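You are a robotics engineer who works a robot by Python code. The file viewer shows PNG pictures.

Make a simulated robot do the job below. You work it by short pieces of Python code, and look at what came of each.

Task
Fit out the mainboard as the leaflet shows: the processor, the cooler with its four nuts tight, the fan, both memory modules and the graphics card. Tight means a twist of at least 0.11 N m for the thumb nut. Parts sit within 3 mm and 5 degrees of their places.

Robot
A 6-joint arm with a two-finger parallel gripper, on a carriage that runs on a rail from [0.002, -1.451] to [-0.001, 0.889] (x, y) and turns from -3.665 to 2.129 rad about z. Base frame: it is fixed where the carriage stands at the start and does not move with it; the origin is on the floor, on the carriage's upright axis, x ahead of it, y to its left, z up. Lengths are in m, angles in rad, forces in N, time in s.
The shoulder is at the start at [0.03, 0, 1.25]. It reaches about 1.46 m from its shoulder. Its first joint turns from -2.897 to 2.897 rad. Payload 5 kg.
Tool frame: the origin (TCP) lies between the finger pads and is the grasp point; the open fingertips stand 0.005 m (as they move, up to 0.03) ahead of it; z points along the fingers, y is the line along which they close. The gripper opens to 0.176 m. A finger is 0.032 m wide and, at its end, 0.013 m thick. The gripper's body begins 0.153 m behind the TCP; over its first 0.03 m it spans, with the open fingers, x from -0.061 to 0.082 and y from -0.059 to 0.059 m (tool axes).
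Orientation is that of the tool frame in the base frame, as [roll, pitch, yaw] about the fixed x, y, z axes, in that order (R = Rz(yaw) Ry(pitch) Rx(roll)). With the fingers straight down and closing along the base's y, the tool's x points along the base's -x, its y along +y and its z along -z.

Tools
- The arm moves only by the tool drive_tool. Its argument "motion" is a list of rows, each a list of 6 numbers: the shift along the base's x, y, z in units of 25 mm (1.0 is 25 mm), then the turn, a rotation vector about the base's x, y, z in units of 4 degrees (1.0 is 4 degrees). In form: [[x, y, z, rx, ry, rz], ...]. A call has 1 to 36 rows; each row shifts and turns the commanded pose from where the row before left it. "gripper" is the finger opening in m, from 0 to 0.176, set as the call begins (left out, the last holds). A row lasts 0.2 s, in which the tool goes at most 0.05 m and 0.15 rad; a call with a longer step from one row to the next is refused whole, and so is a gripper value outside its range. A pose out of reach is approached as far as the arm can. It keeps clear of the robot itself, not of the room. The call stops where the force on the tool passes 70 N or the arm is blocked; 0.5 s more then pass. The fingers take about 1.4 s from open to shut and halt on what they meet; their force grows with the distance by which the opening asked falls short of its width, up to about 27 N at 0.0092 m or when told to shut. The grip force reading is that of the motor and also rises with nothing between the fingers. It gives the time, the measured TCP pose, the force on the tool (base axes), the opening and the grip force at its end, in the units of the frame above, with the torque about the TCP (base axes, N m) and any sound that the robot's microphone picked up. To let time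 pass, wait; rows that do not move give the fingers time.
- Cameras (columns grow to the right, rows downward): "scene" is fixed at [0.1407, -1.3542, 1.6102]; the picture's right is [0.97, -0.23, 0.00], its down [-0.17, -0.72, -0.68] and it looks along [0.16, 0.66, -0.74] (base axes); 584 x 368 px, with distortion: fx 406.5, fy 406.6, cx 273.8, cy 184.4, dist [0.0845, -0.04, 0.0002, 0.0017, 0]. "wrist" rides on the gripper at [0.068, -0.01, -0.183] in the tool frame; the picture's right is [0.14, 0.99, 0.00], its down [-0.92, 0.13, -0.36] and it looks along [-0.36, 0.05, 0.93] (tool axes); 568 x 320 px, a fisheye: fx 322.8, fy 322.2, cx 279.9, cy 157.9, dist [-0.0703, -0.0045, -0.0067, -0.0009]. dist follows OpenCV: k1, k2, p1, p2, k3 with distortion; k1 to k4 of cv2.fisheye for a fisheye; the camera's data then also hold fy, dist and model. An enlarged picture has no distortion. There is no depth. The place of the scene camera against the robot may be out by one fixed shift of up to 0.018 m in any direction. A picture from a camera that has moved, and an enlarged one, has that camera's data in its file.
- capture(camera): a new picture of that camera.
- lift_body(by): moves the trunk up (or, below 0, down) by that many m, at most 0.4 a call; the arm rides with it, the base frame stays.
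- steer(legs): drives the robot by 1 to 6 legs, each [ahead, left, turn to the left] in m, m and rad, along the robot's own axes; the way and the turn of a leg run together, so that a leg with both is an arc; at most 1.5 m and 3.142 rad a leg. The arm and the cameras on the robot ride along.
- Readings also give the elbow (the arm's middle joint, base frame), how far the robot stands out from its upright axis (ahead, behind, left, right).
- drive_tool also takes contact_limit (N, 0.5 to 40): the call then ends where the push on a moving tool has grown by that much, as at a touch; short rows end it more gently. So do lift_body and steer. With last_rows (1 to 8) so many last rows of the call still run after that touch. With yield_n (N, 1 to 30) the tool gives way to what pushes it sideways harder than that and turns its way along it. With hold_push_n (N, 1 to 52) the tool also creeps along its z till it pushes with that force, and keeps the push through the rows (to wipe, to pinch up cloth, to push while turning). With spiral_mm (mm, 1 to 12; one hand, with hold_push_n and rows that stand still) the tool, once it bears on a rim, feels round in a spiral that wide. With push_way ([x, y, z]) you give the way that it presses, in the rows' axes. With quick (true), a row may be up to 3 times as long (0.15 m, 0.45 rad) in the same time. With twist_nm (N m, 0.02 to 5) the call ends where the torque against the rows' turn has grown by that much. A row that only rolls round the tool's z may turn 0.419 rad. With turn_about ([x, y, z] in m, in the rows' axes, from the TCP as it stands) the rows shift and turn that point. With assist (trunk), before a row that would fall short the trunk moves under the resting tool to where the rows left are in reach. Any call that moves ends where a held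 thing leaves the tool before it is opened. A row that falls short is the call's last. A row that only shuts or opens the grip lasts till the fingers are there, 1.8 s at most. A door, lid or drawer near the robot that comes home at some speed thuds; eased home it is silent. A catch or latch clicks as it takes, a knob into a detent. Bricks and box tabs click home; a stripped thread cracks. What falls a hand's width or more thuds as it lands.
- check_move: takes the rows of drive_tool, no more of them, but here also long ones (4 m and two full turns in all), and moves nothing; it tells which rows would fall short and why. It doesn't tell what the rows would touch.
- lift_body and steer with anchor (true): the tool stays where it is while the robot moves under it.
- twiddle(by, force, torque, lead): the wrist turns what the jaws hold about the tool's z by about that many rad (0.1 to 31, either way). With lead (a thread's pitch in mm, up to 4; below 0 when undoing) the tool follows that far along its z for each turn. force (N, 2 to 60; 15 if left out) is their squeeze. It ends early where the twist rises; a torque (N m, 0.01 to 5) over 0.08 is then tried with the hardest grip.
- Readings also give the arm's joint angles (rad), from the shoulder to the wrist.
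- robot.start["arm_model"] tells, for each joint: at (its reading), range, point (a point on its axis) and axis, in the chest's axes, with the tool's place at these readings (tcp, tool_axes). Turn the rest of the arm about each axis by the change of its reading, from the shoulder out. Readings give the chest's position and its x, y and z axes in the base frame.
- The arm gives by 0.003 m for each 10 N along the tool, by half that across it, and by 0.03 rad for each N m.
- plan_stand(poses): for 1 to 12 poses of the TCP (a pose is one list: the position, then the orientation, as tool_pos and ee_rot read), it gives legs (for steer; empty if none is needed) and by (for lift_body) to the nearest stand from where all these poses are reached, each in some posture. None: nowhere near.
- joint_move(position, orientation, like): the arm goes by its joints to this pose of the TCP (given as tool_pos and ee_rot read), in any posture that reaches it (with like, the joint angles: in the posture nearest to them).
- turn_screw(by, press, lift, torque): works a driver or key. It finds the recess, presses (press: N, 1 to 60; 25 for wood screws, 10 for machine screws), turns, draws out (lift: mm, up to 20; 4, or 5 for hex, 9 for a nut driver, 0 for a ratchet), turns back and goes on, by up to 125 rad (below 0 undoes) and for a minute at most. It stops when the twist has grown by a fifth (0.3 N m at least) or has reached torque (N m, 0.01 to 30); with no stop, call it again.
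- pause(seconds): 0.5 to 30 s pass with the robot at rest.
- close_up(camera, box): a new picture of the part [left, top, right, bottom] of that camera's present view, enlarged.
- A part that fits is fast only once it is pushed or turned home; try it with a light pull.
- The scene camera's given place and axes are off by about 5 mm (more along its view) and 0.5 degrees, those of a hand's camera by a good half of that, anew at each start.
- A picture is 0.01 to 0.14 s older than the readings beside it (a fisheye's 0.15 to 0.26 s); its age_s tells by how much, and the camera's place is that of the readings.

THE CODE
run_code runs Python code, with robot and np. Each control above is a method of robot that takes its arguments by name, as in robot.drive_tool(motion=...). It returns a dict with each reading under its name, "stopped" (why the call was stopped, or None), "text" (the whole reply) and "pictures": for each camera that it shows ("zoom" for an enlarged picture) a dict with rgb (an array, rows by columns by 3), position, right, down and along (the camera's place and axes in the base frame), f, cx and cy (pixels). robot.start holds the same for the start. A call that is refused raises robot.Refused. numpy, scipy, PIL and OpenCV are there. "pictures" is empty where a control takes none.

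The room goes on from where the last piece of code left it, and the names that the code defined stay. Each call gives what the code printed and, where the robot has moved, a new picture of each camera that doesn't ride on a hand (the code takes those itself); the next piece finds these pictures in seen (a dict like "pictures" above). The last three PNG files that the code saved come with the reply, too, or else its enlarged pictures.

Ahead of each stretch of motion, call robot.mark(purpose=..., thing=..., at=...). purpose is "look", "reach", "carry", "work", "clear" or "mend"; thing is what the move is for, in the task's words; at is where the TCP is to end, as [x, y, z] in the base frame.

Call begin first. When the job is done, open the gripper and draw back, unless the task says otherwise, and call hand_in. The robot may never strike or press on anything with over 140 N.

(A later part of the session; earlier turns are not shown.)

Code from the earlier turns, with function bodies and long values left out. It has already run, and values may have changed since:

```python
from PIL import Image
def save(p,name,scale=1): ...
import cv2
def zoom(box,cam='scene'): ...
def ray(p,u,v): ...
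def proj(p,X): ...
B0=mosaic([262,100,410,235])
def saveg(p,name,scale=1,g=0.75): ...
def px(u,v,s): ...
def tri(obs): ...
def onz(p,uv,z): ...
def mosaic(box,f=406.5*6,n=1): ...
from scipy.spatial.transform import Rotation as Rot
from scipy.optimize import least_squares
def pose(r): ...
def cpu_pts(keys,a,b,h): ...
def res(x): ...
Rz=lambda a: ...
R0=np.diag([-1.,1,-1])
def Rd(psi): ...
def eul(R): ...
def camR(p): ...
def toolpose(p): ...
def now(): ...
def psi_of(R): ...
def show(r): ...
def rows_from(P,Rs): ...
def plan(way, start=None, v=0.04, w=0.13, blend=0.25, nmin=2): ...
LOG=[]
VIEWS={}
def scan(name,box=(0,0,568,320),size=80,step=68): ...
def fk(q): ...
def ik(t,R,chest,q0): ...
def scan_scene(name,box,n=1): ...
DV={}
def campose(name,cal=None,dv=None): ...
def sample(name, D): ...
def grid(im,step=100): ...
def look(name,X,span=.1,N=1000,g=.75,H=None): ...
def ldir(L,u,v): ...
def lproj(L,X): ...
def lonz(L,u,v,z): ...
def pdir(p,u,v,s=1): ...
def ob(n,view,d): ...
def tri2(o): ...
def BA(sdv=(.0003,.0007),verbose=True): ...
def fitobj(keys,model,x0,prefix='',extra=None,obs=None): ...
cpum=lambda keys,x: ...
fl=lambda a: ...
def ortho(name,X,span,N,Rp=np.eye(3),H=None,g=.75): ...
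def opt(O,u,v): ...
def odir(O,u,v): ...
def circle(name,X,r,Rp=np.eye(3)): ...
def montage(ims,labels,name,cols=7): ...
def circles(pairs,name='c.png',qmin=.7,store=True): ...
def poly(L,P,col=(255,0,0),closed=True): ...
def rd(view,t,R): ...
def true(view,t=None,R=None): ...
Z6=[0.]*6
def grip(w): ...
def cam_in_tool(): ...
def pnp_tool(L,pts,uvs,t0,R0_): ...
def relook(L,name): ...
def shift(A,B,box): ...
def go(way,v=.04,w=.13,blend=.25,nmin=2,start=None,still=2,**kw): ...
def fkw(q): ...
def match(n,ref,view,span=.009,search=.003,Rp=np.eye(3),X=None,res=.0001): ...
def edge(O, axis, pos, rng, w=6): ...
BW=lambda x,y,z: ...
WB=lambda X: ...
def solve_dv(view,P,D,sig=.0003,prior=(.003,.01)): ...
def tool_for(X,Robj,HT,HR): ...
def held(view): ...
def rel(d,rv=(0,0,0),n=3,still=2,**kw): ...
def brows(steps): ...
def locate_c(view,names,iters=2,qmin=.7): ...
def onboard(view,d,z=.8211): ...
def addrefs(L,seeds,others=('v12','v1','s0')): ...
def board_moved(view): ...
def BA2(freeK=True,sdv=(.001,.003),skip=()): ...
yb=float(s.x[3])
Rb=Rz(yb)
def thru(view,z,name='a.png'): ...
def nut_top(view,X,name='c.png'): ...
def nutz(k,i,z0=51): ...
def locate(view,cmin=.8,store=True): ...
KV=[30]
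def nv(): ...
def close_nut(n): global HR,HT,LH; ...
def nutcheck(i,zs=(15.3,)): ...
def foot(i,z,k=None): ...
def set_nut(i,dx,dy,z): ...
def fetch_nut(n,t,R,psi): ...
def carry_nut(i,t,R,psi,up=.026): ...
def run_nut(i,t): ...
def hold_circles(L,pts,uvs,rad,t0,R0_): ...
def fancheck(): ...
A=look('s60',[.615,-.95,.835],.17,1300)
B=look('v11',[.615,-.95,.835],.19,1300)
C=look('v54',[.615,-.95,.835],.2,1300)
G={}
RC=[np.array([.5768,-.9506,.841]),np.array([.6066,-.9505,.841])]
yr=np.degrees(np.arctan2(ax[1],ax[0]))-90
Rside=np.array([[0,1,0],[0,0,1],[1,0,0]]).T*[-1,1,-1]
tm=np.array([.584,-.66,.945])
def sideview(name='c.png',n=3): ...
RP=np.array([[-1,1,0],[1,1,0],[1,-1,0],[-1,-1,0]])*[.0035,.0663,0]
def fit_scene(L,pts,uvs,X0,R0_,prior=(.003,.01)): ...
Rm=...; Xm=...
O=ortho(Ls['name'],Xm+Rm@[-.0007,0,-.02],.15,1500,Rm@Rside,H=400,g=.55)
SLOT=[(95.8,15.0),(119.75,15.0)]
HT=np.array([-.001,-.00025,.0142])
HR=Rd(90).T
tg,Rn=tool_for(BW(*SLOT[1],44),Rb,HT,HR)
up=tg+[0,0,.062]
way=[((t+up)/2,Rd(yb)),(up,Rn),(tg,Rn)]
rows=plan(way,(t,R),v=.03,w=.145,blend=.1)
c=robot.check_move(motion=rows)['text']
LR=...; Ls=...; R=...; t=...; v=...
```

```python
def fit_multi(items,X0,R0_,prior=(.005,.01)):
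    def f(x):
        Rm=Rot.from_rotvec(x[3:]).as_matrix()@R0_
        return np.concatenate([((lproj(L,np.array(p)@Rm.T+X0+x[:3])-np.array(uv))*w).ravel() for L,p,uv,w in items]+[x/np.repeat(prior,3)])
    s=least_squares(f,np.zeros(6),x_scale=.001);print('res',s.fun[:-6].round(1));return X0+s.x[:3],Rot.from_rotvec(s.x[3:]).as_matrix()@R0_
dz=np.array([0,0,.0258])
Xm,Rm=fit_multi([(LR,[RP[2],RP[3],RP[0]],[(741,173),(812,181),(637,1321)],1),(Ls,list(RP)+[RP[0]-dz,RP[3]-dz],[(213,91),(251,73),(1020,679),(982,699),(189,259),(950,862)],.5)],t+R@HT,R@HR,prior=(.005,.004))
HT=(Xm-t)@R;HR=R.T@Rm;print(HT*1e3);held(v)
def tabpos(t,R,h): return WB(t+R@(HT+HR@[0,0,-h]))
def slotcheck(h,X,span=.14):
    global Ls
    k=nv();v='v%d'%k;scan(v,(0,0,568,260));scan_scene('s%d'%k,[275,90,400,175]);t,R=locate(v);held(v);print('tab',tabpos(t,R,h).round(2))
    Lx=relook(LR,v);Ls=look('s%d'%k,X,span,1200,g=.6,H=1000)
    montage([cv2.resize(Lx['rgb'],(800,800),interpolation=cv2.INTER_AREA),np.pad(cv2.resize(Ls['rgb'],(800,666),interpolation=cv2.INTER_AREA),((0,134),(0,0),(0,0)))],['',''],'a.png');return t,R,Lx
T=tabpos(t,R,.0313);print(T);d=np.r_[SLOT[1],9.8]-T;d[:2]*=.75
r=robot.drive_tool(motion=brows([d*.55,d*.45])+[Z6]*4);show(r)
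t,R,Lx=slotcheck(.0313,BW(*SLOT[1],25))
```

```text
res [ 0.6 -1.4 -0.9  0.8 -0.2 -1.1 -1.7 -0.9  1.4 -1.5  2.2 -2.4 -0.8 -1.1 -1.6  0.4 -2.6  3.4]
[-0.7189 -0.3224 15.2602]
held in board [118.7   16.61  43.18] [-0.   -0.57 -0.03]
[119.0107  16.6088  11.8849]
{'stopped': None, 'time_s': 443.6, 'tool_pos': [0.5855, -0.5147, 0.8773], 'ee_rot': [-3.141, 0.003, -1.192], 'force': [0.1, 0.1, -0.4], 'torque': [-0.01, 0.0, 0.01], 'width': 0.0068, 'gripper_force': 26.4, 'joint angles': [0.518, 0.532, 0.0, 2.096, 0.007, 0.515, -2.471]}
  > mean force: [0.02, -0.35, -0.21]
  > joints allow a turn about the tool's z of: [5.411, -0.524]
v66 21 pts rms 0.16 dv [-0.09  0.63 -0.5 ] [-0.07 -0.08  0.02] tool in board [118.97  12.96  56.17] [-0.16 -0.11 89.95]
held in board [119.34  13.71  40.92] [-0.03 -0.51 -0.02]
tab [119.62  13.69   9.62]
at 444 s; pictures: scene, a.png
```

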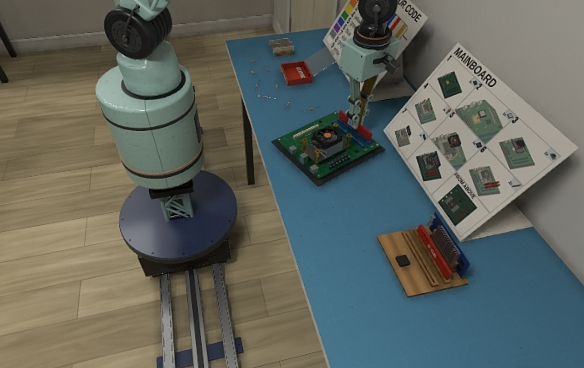

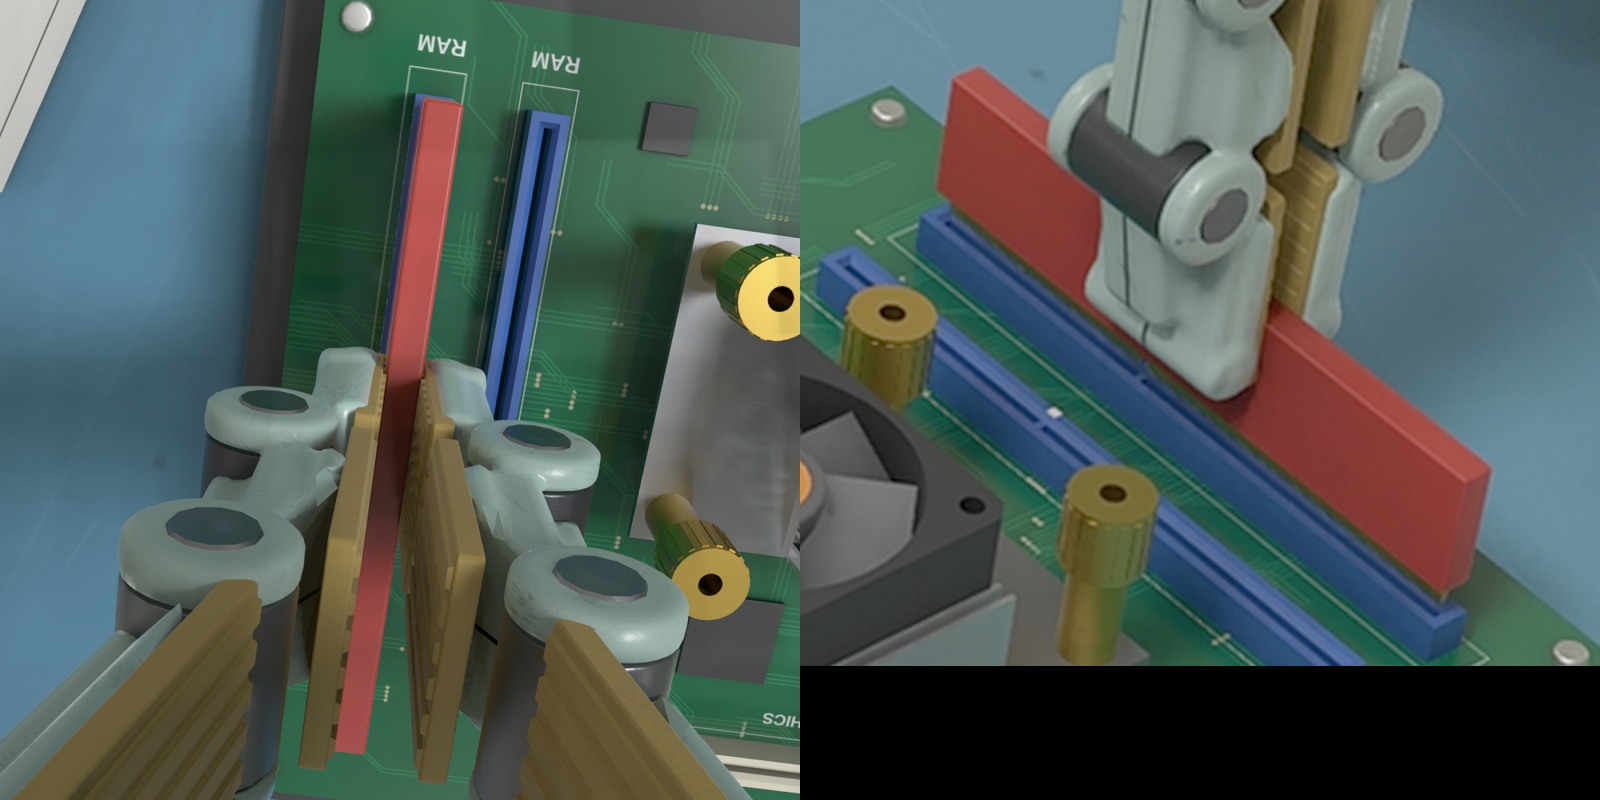

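```python
r=robot.drive_tool(motion=brows([(.1,1.05,-.3)])+[Z6]*3);show(r)
t,R,Lx=slotcheck(.0313,BW(*SLOT[1],25));d=np.r_[SLOT[1],0]-tabpos(t,R,.0313)
if np.abs(d[:2]).max()<.8:
    r=robot.drive_tool(motion=brows([(d[0]*.5,d[1]*.5,-1)]+[(0,0,-1.)]*8),contact_limit=8);show(r)
    r=robot.pause(seconds=.5);print(r['mean force'])
    t,R,Lx=slotcheck(.0313,BW(*SLOT[1],25))
```

```text
{'stopped': None, 'time_s': 444.5, 'tool_pos': [0.5857, -0.5135, 0.8768], 'ee_rot': [-3.141, 0.003, -1.192], 'force': [-0.3, 0.5, -0.5], 'torque': [-0.02, 0.01, 0.03], 'width': 0.0068, 'gripper_force': 26.6, 'joint angles': [0.517, 0.532, 0.0, 2.096, 0.007, 0.513, -2.47]}
  > mean force: [0.33, 0.06, -0.24]
  > joints allow a turn about the tool's z of: [5.411, -0.524]
v67 22 pts rms 0.18 dv [0.23 0.3  0.17] [-0.09  0.01 -0.01] tool in board [119.56  13.84  56.03] [-0.15 -0.12 89.95]
held in board [119.93  14.59  40.78] [-0.01 -0.51 -0.02]
tab [120.2   14.59   9.48]
{'stopped': None, 'time_s': 446.6, 'tool_pos': [0.5871, -0.5139, 0.8703], 'ee_rot': [-3.14, 0.001, -1.192], 'force': [0.0, 2.2, 6.7], 'torque': [0.05, 0.12, -0.03], 'width': 0.0068, 'gripper_force': 26.3, 'joint angles': [0.517, 0.541, 0.0, 2.101, 0.007, 0.499, -2.47]}
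  > joints allow a turn about the tool's z of: [5.411, -0.524]
  > heard: snap
[-0.18, 2.14, 6.25]
v68 21 pts rms 0.19 dv [-0.03 -0.34 -0.17] [ 0.09  0.01 -0.03] tool in board [119.5   14.13  48.87] [-0.18 -0.1  89.95]
held in board [119.87  14.87  33.62] [-0.04 -0.53 -0.02]
tab [120.16  14.85   2.32]
at 447 s; pictures: scene, a.png
```

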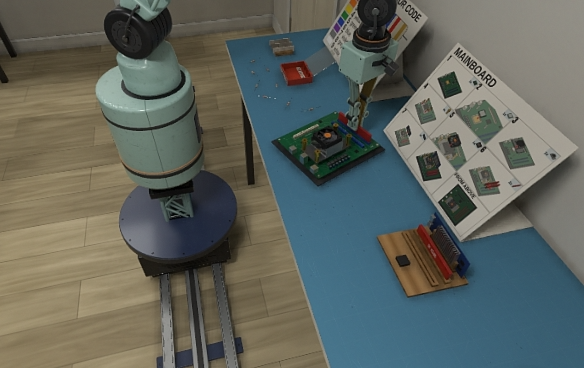

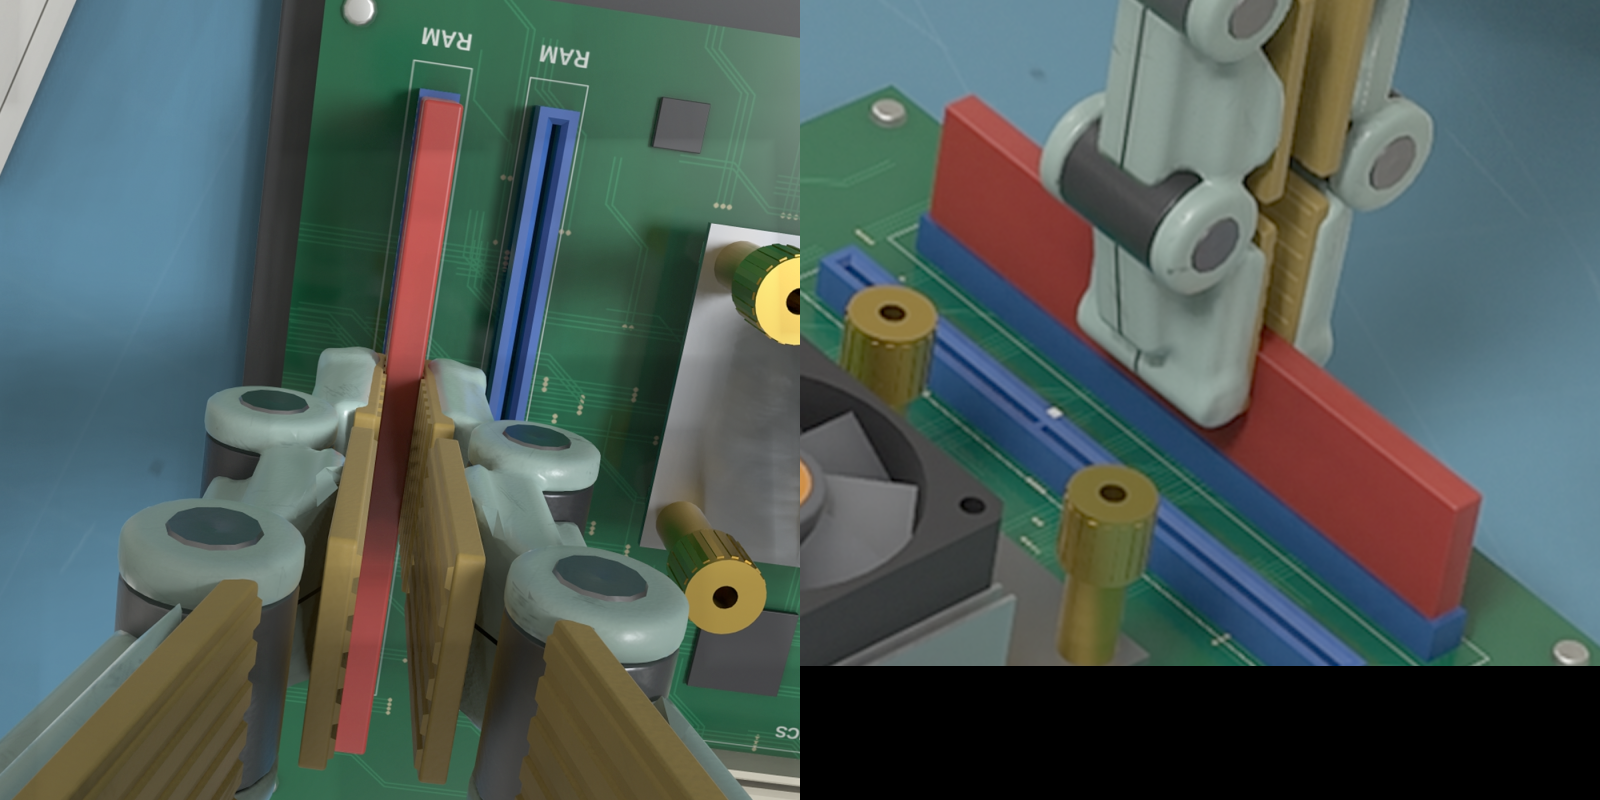

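```python
robot.mark(purpose='work',thing='memory module',at=fl(t))
r=robot.drive_tool(motion=brows([(0,.15,1.6),(0,0,1.4)])+[Z6]*3);show(r)
t,R,Lx=slotcheck(.0313,BW(*SLOT[1],25))
X,e=tri2({'s60':ldir(A,591,150),'v11':ldir(B,1058,431),'v54':ldir(C,1046,462)});print('port corner',X,e)
X,e=tri2({'s60':ldir(A,552,80),'v11':ldir(B,1103,359),'v54':ldir(C,1089,406)});print('port corner',X,e)
```

```text
{'stopped': None, 'time_s': 448.2, 'tool_pos': [0.587, -0.5139, 0.8703], 'ee_rot': [-3.14, 0.001, -1.192], 'force': [3.0, -1.4, -2.4], 'torque': [-0.02, -0.06, -0.04], 'width': 0.0068, 'gripper_force': 26.2, 'joint angles': [0.517, 0.541, 0.0, 2.103, 0.009, 0.497, -2.471]}
  > mean force: [3.22, -0.17, -2.91]
  > joints allow a turn about the tool's z of: [5.411, -0.524]
v69 21 pts rms 0.18 dv [-0.05 -0.37 -0.16] [ 0.08  0.01 -0.03] tool in board [119.46  14.19  48.89] [-0.23 -0.02 89.95]
held in board [119.84  14.91  33.63] [-0.11 -0.59 -0.02]
tab [120.16  14.85   2.33]
port corner [ 0.6291 -0.8905  0.8639] [0.6195 0.6829 0.5516]
port corner [ 0.6288 -0.8789  0.864 ] [0.053  0.3452 0.3598]
at 448 s; pictures: scene, a.png
```

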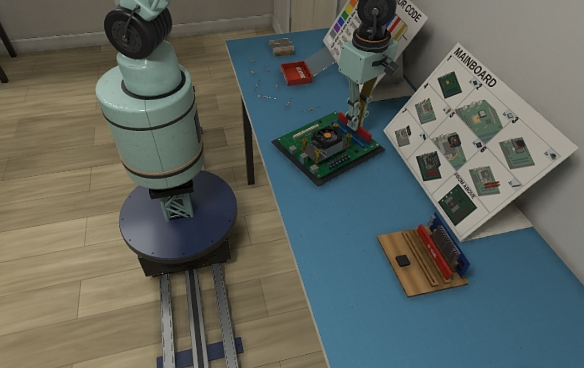

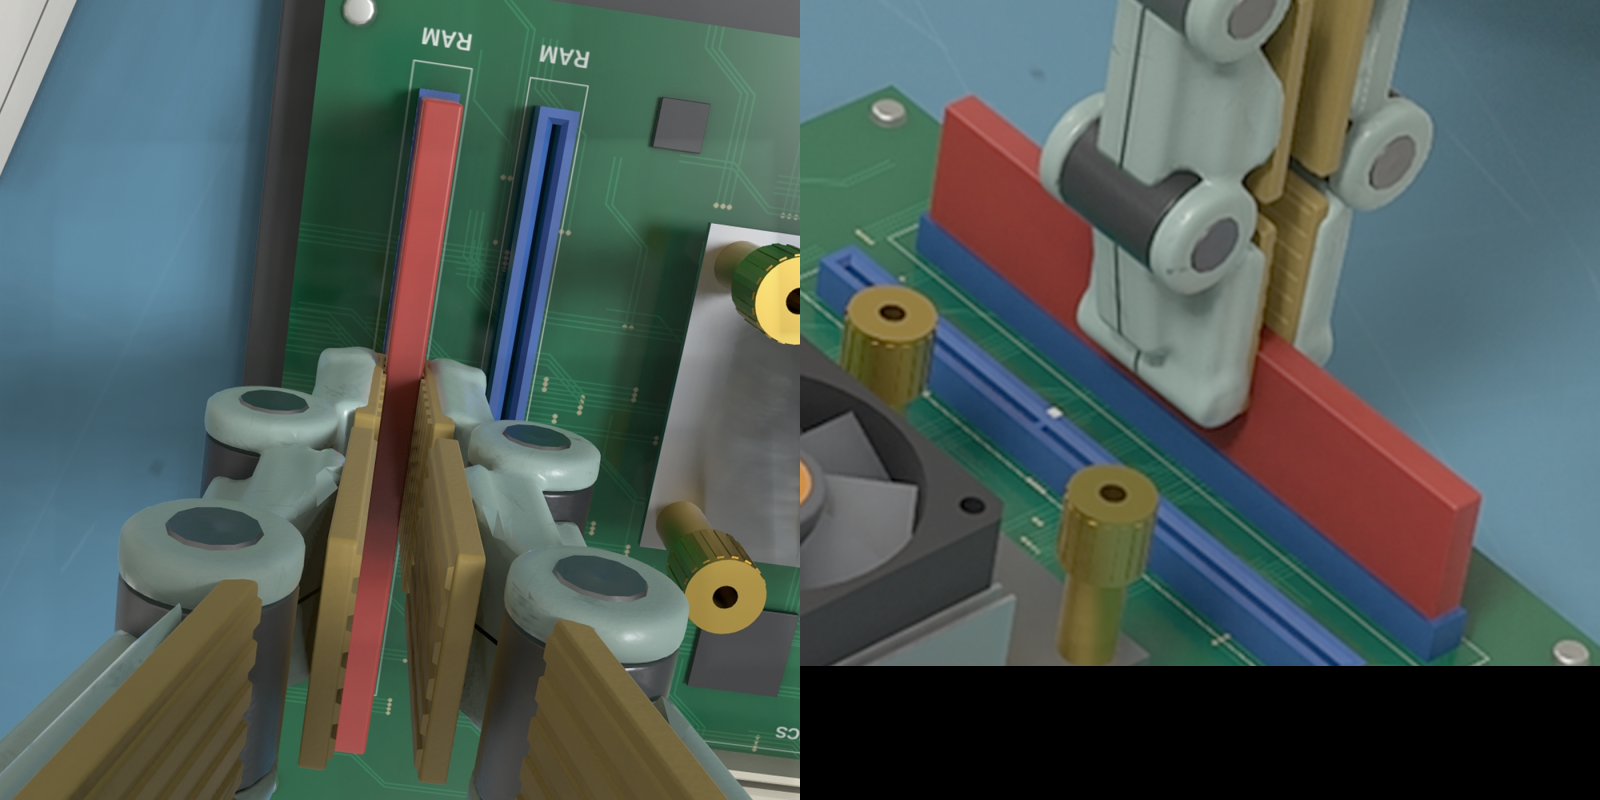

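```python
robot.mark(purpose='clear',thing='memory module',at=fl(t+[0,0,.052]))
r=robot.drive_tool(motion=[Z6]*2+brows([(0,0,10),(0,0,20),(0,-4,21)]),gripper=.016);show(r)
t=t+Rb@[0,-.004,.052]
Rn=Rd(yr);tg=RC[1]+[-.002,0,0]
robot.mark(purpose='reach',thing='memory module',at=fl(tg+[0,0,.004]))
r=go([(tg+[-.004,0,.1],Rn),(tg+[0,0,.05],Rn)],start=(t,R),gripper=.146,still=4)
k=nv();v='v%d'%k;scan(v,(100,20,500,260));scan_scene('s%d'%k,[370,185,490,305]);DV[v]=np.zeros(6)
Lw=look(v,RC[1]+[.005,0,0],.21,1500,H=900);save(Lw,'a.png')
Ls=look('s%d'%k,RC[1]+[0,0,.02],.21,1200);save(Ls,'b.png')
```

```text
{'stopped': None, 'time_s': 449.9, 'tool_pos': [0.5872, -0.5157, 0.9214], 'ee_rot': [-3.137, 0.0, -1.192], 'force': [-0.4, -0.8, -0.7], 'torque': [0.03, 0.05, -0.01], 'width': 0.016, 'gripper_force': 0.1, 'joint angles': [0.52, 0.475, 0.0, 2.066, 0.009, 0.597, -2.473]}
  > joints allow a turn about the tool's z of: [5.411, -0.524]
{'stopped': None, 'time_s': 454.6, 'tool_pos': [0.603, -0.9492, 0.8904], 'ee_rot': [3.141, 0.003, -3.133], 'force': [0.1, 0.5, -0.3], 'torque': [0.02, 0.0, 0.04], 'width': 0.1463, 'gripper_force': 0.0, 'joint angles': [0.922, 0.871, 0.0, 1.283, 0.003, 0.99, -0.93]}
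  > mean force: [0.24, 0.16, -0.61]
  > joints allow a turn about the tool's z of: [3.84, -2.094]
  at [ 0.6019 -0.9486  0.8919] [0.2529 0.0575 0.507 ] err mm [-2.6839  1.9068  0.8789] deg [0.2524 0.0594 0.1216]
at 455 s; pictures: scene, a.png, b.png
```

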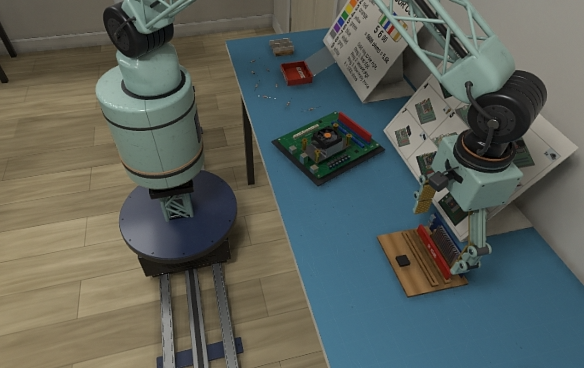

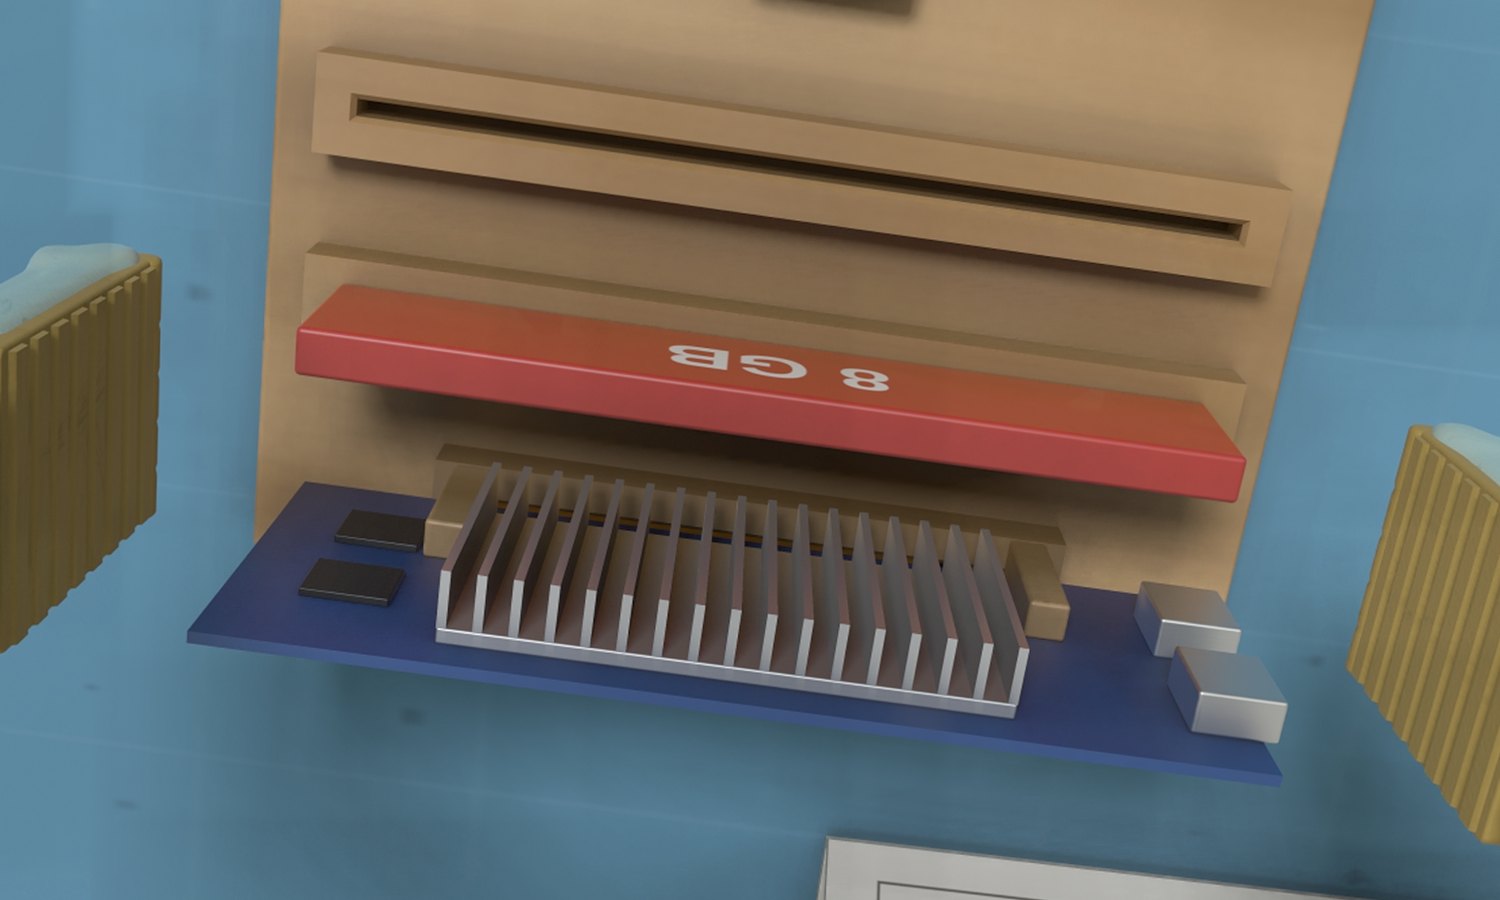

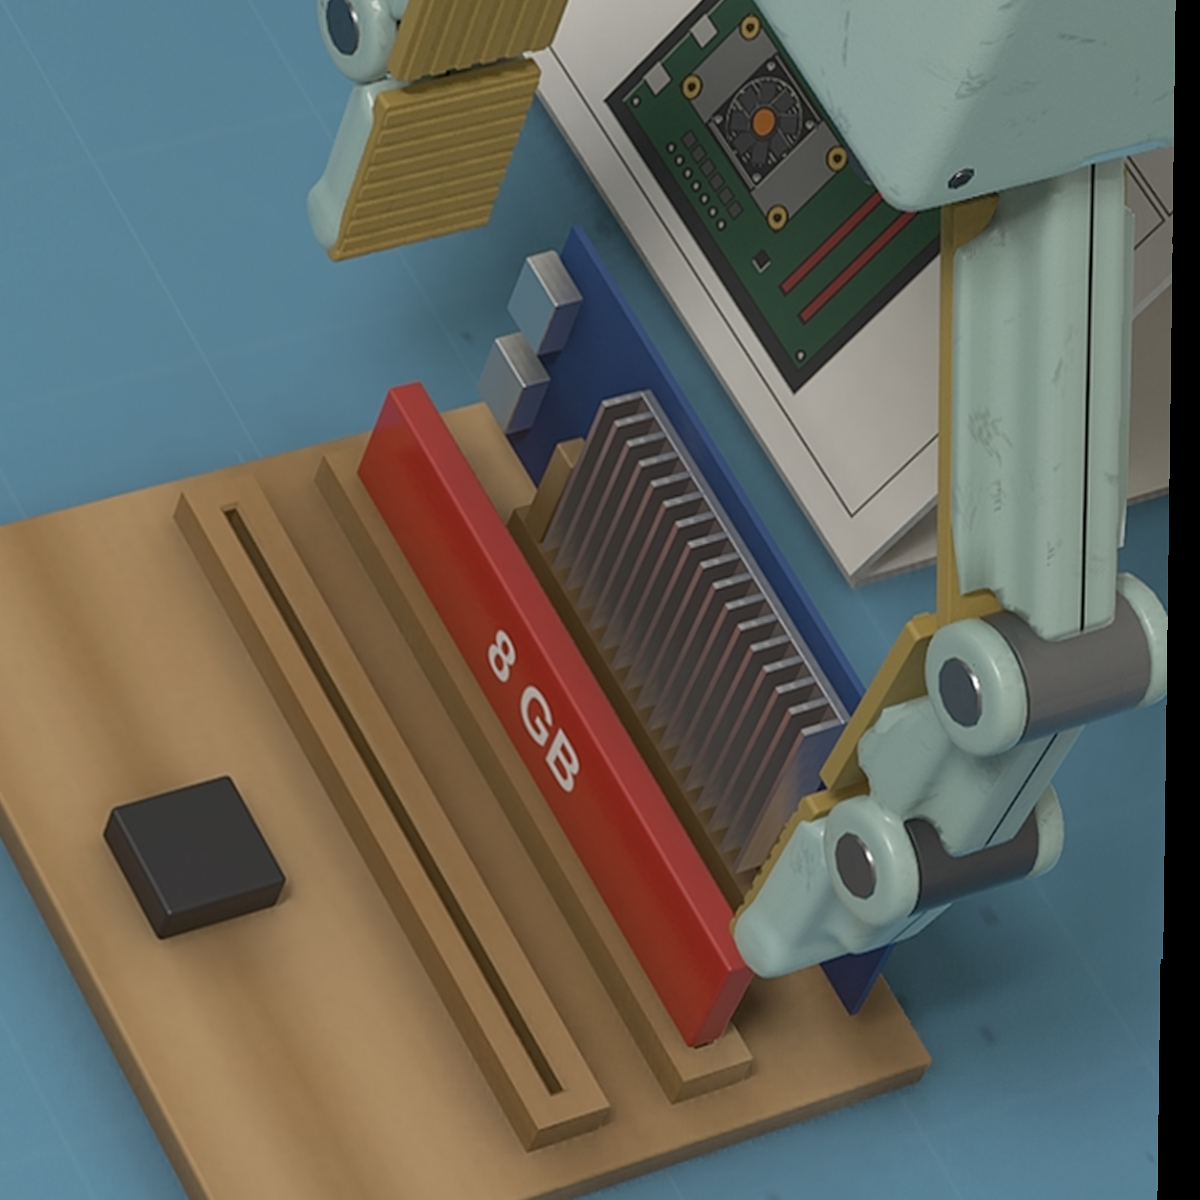

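```python
P=[RC[1]+Rz(yr)@p for p in list(RP)+[RP[0]-dz,RP[3]-dz]]+[G['gnt'],G['gst'],G['gsb'],G['hsn'],G['hss']]
uv=[(1247,459),(1238,502),(294,372),(297,327),(1203,403),(343,284),(1282,775),(188,632),(305,482),(1014,718),(436,641)]
print(solve_dv(v,P,[ldir(Lw,*a) for a in uv],sig=.0012,prior=(.0015,.002)),DV[v])
Q=np.array([lonz(Lw,*a,.841) for a in uv[:4]]);C1=Q.mean(0);ax=Q[0]+Q[1]-Q[2]-Q[3];yr1=np.degrees(np.arctan2(ax[1],ax[0]))-90
t,R=true(v);print(C1,yr1,(C1-t)*1e3,psi_of(R))
ct,cR=cam_in_tool()
for uv_,sy in[((162,256),-1),((157,515),-1),((1411,425),1),((1346,667),1)]:
    d=cR@ldir(Lw,*uv_);print((ct+d*(sy*.07315-.00025-ct[1])/d[1])*1e3)
Xg=np.array([lonz(Lw,*a,.8733) for a in[(1282,775),(1280,786),(187,642),(188,632)]]);print(Xg,np.array([lonz(Lw,*a,.8673) for a in[(1014,718),(436,641),(441,571),(1029,650)]]))
```

```text
0.5949446162282611 [ 0.0004 -0.0025 -0.0009 -0.0008 -0.0004  0.0011]
[ 0.6063 -0.9506  0.841 ] 0.23181014747956397 [  3.9623   0.4965 -49.9854] [0.2094 0.0343 0.5714]
[ 16.1621 -73.4     15.6427]
[-16.2964 -73.4     16.3261]
[16.2885 72.9    14.9476]
[-15.1693  72.9     14.8042]
[[ 0.6341 -0.8808  0.8733]
 [ 0.6357 -0.8807  0.8733]
 [ 0.6364 -1.0202  0.8733]
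 [ 0.635  -1.0202  0.8733]] [[ 0.6342 -0.9147  0.8673]
 [ 0.6345 -0.9902  0.8673]
 [ 0.6247 -0.9904  0.8673]
 [ 0.6244 -0.9147  0.8673]]
at 455 s; pictures: none, as the robot has not moved
```

```python
tg=C1+[-.002,0,.004];Rn=Rd(.3)
r=go([(np.r_[tg[:2],t[2]-.012],Rn),(tg,Rn)],start=(t,R),v=.012,still=2,contact_limit=5)
ok=r['stopped'] is None
if ok:
    r=robot.drive_tool(motion=[Z6]*3,gripper=.121);show(r);ok=.129<r['width']<.135
if ok:
    robot.mark(purpose='carry',thing='memory module',at=fl(BW(*SLOT[0],37.5)))
    r=robot.drive_tool(motion=brows([(0,0,3),(0,0,4),(0,0,4)]),contact_limit=12);show(r);ok=r['stopped'] is None
if ok:
    t=tg+[0,0,.011]
    r=go([(t+[-.008,0,.07],Rn),(np.array([.575,-.78,.945]),Rn)],start=(t,Rn),v=.035)
    k,Ls=sideview()
    v='v%d'%k;scan(v,(140,80,420,200));save(relook(Lw,v),'a.png')
```

```text
{'stopped': None, 'time_s': 457.1, 'tool_pos': [0.6044, -0.9502, 0.8446], 'ee_rot': [3.139, 0.003, -3.133], 'force': [0.3, -1.0, -0.2], 'torque': [-0.02, -0.03, 0.0], 'width': 0.1463, 'gripper_force': 0.1, 'joint angles': [0.918, 0.911, 0.0, 1.302, 0.003, 0.93, -0.927]}
  > mean force: [-0.11, 0.65, -0.06]
  > joints allow a turn about the tool's z of: [3.84, -2.094]
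  at [ 0.6053 -0.9496  0.845 ] [0.15   0.0529 0.4365] err mm [ 1.0236  0.9469 -0.0352] deg [0.1497 0.0538 0.1365]
{'stopped': None, 'time_s': 458.3, 'tool_pos': [0.6043, -0.9501, 0.8448], 'ee_rot': [3.141, 0.003, -3.133], 'force': [-0.4, -0.1, 0.5], 'torque': [-0.01, -0.02, 0.0], 'width': 0.1331, 'gripper_force': 26.3, 'joint angles': [0.918, 0.911, 0.0, 1.302, 0.002, 0.93, -0.927]}
  > mean force: [-0.37, 0.19, 0.35]
  > joints allow a turn about the tool's z of: [3.84, -2.094]
{'stopped': None, 'time_s': 459.3, 'tool_pos': [0.6045, -0.9495, 0.8571], 'ee_rot': [3.141, 0.003, -3.133], 'force': [-0.1, -0.1, 0.3], 'torque': [-0.02, -0.03, 0.01], 'width': 0.1331, 'gripper_force': 26.3, 'joint angles': [0.918, 0.901, 0.0, 1.297, 0.003, 0.944, -0.927]}
  > joints allow a turn about the tool's z of: [3.84, -2.094]
{'stopped': None, 'time_s': 461.8, 'tool_pos': [0.5763, -0.7785, 0.9448], 'ee_rot': [3.139, 0.001, -3.133], 'force': [-1.2, -0.5, -0.3], 'torque': [0.0, 0.02, -0.02], 'width': 0.1331, 'gripper_force': 26.6, 'joint angles': [0.817, 0.627, 0.0, 1.682, 0.005, 0.836, -0.827]}
  > mean force: [0.12, 0.15, 0.13]
  > joints allow a turn about the tool's z of: [3.84, -2.094]
  at [ 0.5755 -0.778   0.944 ] [ 0.2439 -0.0457  0.4478] err mm [ 0.4582  2.0109 -1.0008] deg [ 0.2442 -0.0441  0.1479]
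at 462 s; pictures: scene, c.png, a.png
```

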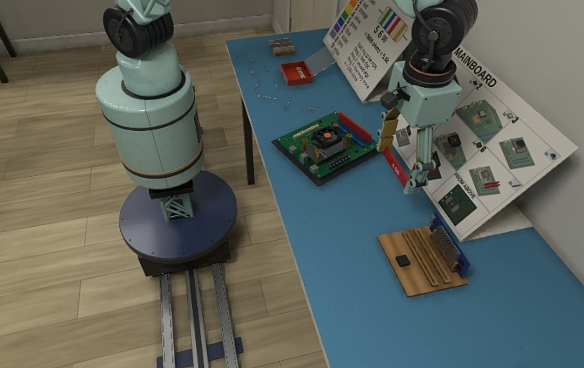

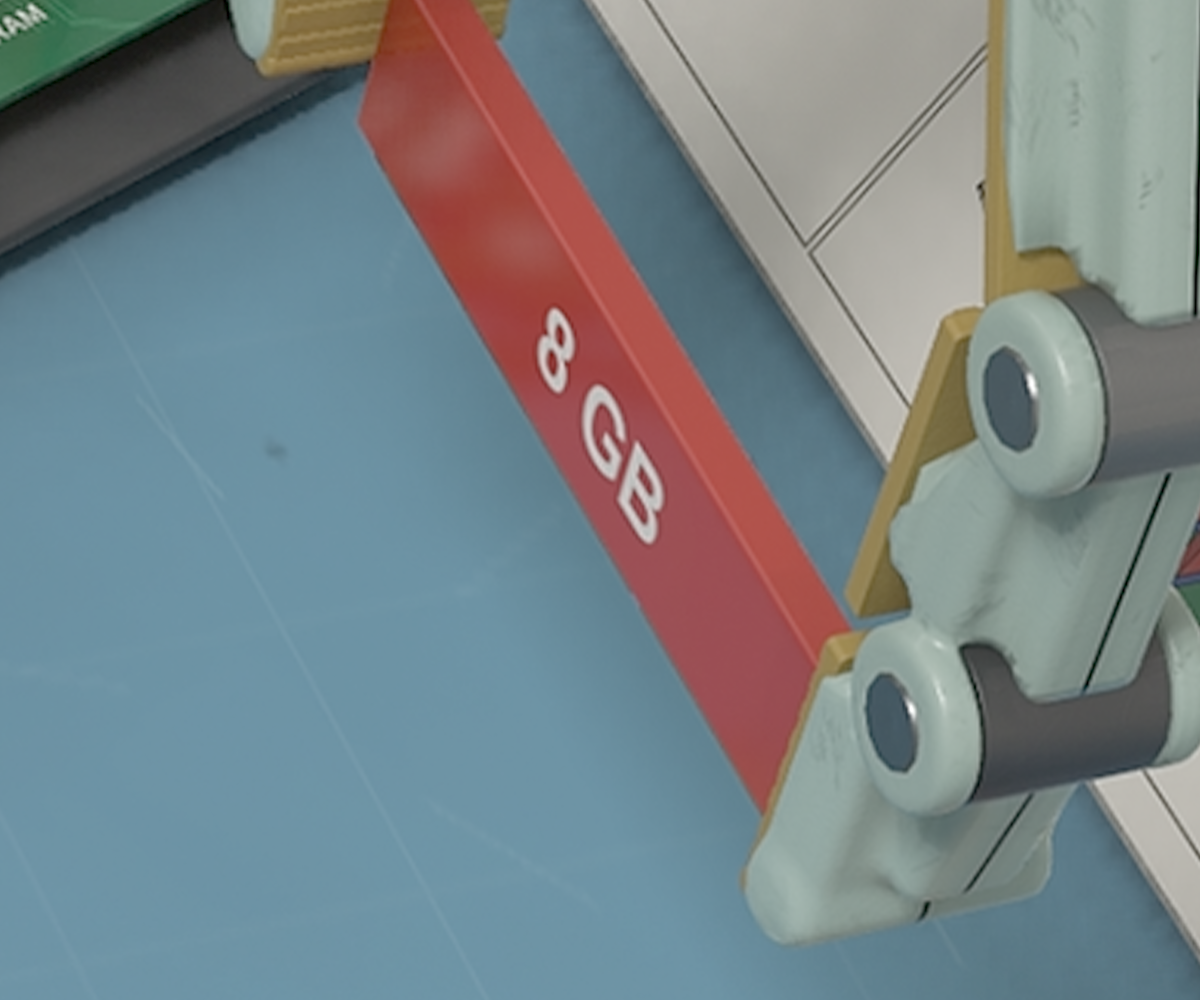

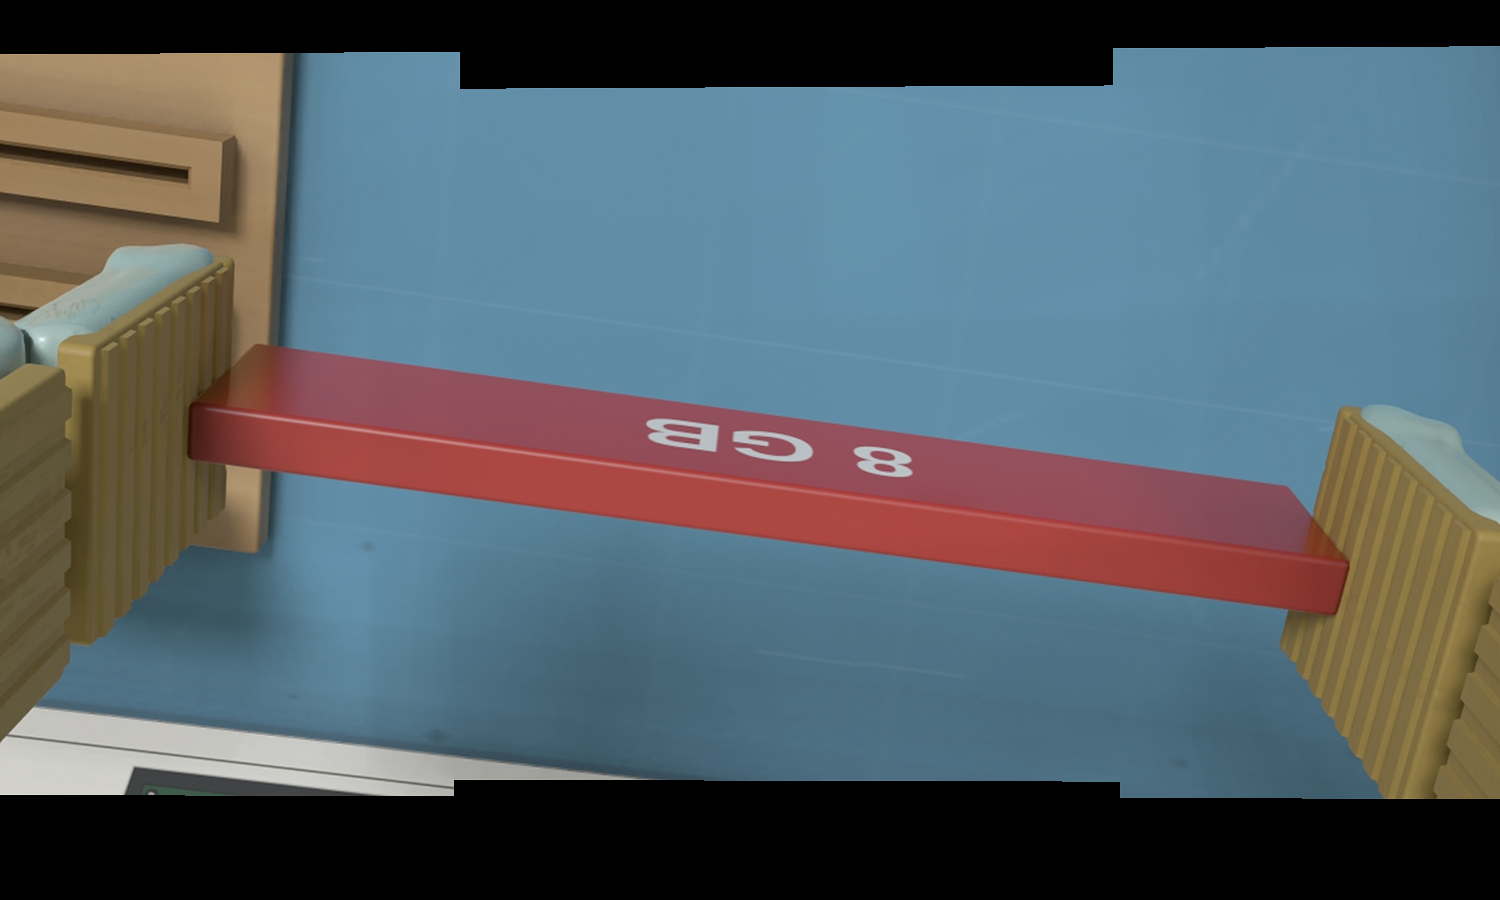

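```python
import inspect
print(now(), KV, HT, HR, RP)
```

```text
(array([ 0.5755, -0.778 ,  0.944 ]), array([[-1.    , -0.0078,  0.0008],
       [-0.0078,  1.    ,  0.0043],
       [-0.0008,  0.0043, -1.    ]])) [71] [-0.0007 -0.0003  0.0153] [[-0.0006 -1.     -0.0023]
 [-1.      0.0006  0.0062]
 [-0.0062  0.0023 -1.    ]] [[-0.0035  0.0663  0.    ]
 [ 0.0035  0.0663  0.    ]
 [ 0.0035 -0.0663  0.    ]
 [-0.0035 -0.0663  0.    ]]
at 462 s; pictures: none, as the robot has not moved
```

```python
v='v%d'%KV[0]
print(v in VIEWS, [k for k in VIEWS][-6:])
Lx=relook(Lw,v)
pts=[RP[0],RP[1],RP[2],RP[3],RP[0]-dz,RP[3]-dz]
uvs=[(1350,562),(1337,615),(187,457),(191,402),(1287,486),(257,344)]
HT2,HR2=pnp_tool(Lx,pts,uvs,np.array([-.002,-.00025,.004]),R0.T)
print(HT2,HR2,R0)
save(Lx,'a.png')
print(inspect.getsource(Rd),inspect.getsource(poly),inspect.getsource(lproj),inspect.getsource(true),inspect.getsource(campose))
```

```text
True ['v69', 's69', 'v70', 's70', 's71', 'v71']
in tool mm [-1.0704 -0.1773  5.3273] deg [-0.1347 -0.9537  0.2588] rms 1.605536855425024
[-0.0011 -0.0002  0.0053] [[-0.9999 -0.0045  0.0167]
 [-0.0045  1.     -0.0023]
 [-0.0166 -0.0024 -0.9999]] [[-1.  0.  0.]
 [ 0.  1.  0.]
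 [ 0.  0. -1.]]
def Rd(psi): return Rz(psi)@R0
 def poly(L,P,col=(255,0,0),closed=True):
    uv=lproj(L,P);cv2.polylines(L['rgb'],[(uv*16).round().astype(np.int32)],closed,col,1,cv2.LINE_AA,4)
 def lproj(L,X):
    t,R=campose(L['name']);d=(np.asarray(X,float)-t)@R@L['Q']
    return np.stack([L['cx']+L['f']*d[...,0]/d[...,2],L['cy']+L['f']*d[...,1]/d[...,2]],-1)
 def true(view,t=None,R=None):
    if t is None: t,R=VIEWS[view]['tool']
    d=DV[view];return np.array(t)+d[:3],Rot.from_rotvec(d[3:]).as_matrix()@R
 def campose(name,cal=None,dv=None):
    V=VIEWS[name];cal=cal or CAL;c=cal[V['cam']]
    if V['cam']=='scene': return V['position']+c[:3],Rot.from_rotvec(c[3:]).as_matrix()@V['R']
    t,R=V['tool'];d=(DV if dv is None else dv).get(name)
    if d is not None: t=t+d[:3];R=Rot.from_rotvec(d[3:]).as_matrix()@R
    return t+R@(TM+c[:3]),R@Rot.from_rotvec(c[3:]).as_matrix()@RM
at 462 s; pictures: a.png
```

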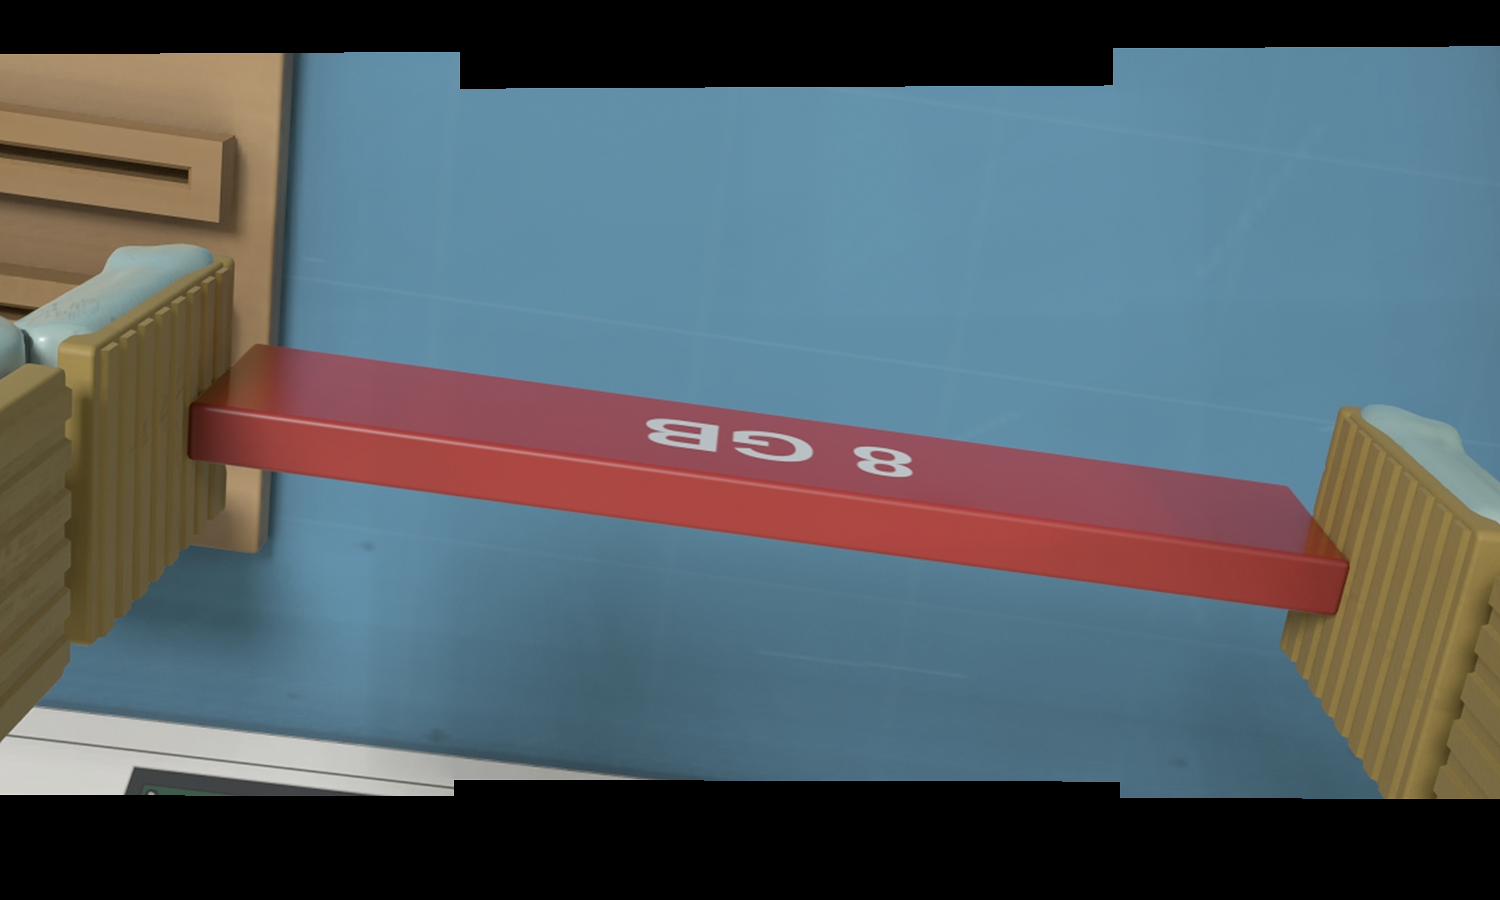

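```python
HT=np.array([-.0013,-.0002,.005]);HR=Rot.from_rotvec(np.radians([0,-.3,.25])).as_matrix()@R0.T@Rz(180)
LR=Lw
Xh=BW(95.8,15,8+31.3+7)
t1,R1=tool_for(Xh,Rb,HT,HR);print(t1,psi_of(R1))
t0,Rn=now()
way=[(np.array([(t0[0]+t1[0])/2,(t0[1]+t1[1])/2,.947]),Rd(-79)),(np.r_[t1[:2],.945],R1),(t1,R1)]
rows=plan(way,(t0,Rn),blend=.12);print(len(rows))
print(robot.check_move(motion=rows)['text'])
robot.mark(purpose='carry',thing='memory module',at=fl(t1-[0,0,.0127]))
r=go(way,start=(t0,Rn),blend=.12,still=4)
t,R,Lx=slotcheck(.0313,BW(95.8,15,15),.16)
```

```text
[ 0.5652 -0.5231  0.8725] [   0.0007    0.3    -158.0491]
25
every row is in reach
{'stopped': None, 'time_s': 467.7, 'tool_pos': [0.5651, -0.5234, 0.8731], 'ee_rot': [-3.13, -0.005, 0.383], 'force': [0.0, -0.7, -0.1], 'torque': [0.04, -0.02, 0.02], 'width': 0.1331, 'gripper_force': 27.2, 'joint angles': [0.55, 0.525, 0.0, 2.124, 0.021, 0.497, 2.192]}
  > mean force: [0.11, -0.02, -0.65]
  > joints allow a turn about the tool's z of: [0.698, -5.236]
  at [ 0.567  -0.5251  0.8737] [  -0.5105    0.3979 -158.1953] err mm [ 1.8105 -2.0133  1.296 ] deg [ 0.5108  0.0996 -0.1432]
v72 14 pts rms 0.31 dv [-1.06 -0.74  0.29] [0.04 0.12 0.06] tool in board [96.76 11.96 52.89] [  -0.59    0.3  -179.83]
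held in board [95.48 12.21 47.89] [ 0.59  0.01 -0.08]
tab [95.48 12.54 16.59]
at 468 s; pictures: scene, a.png
```

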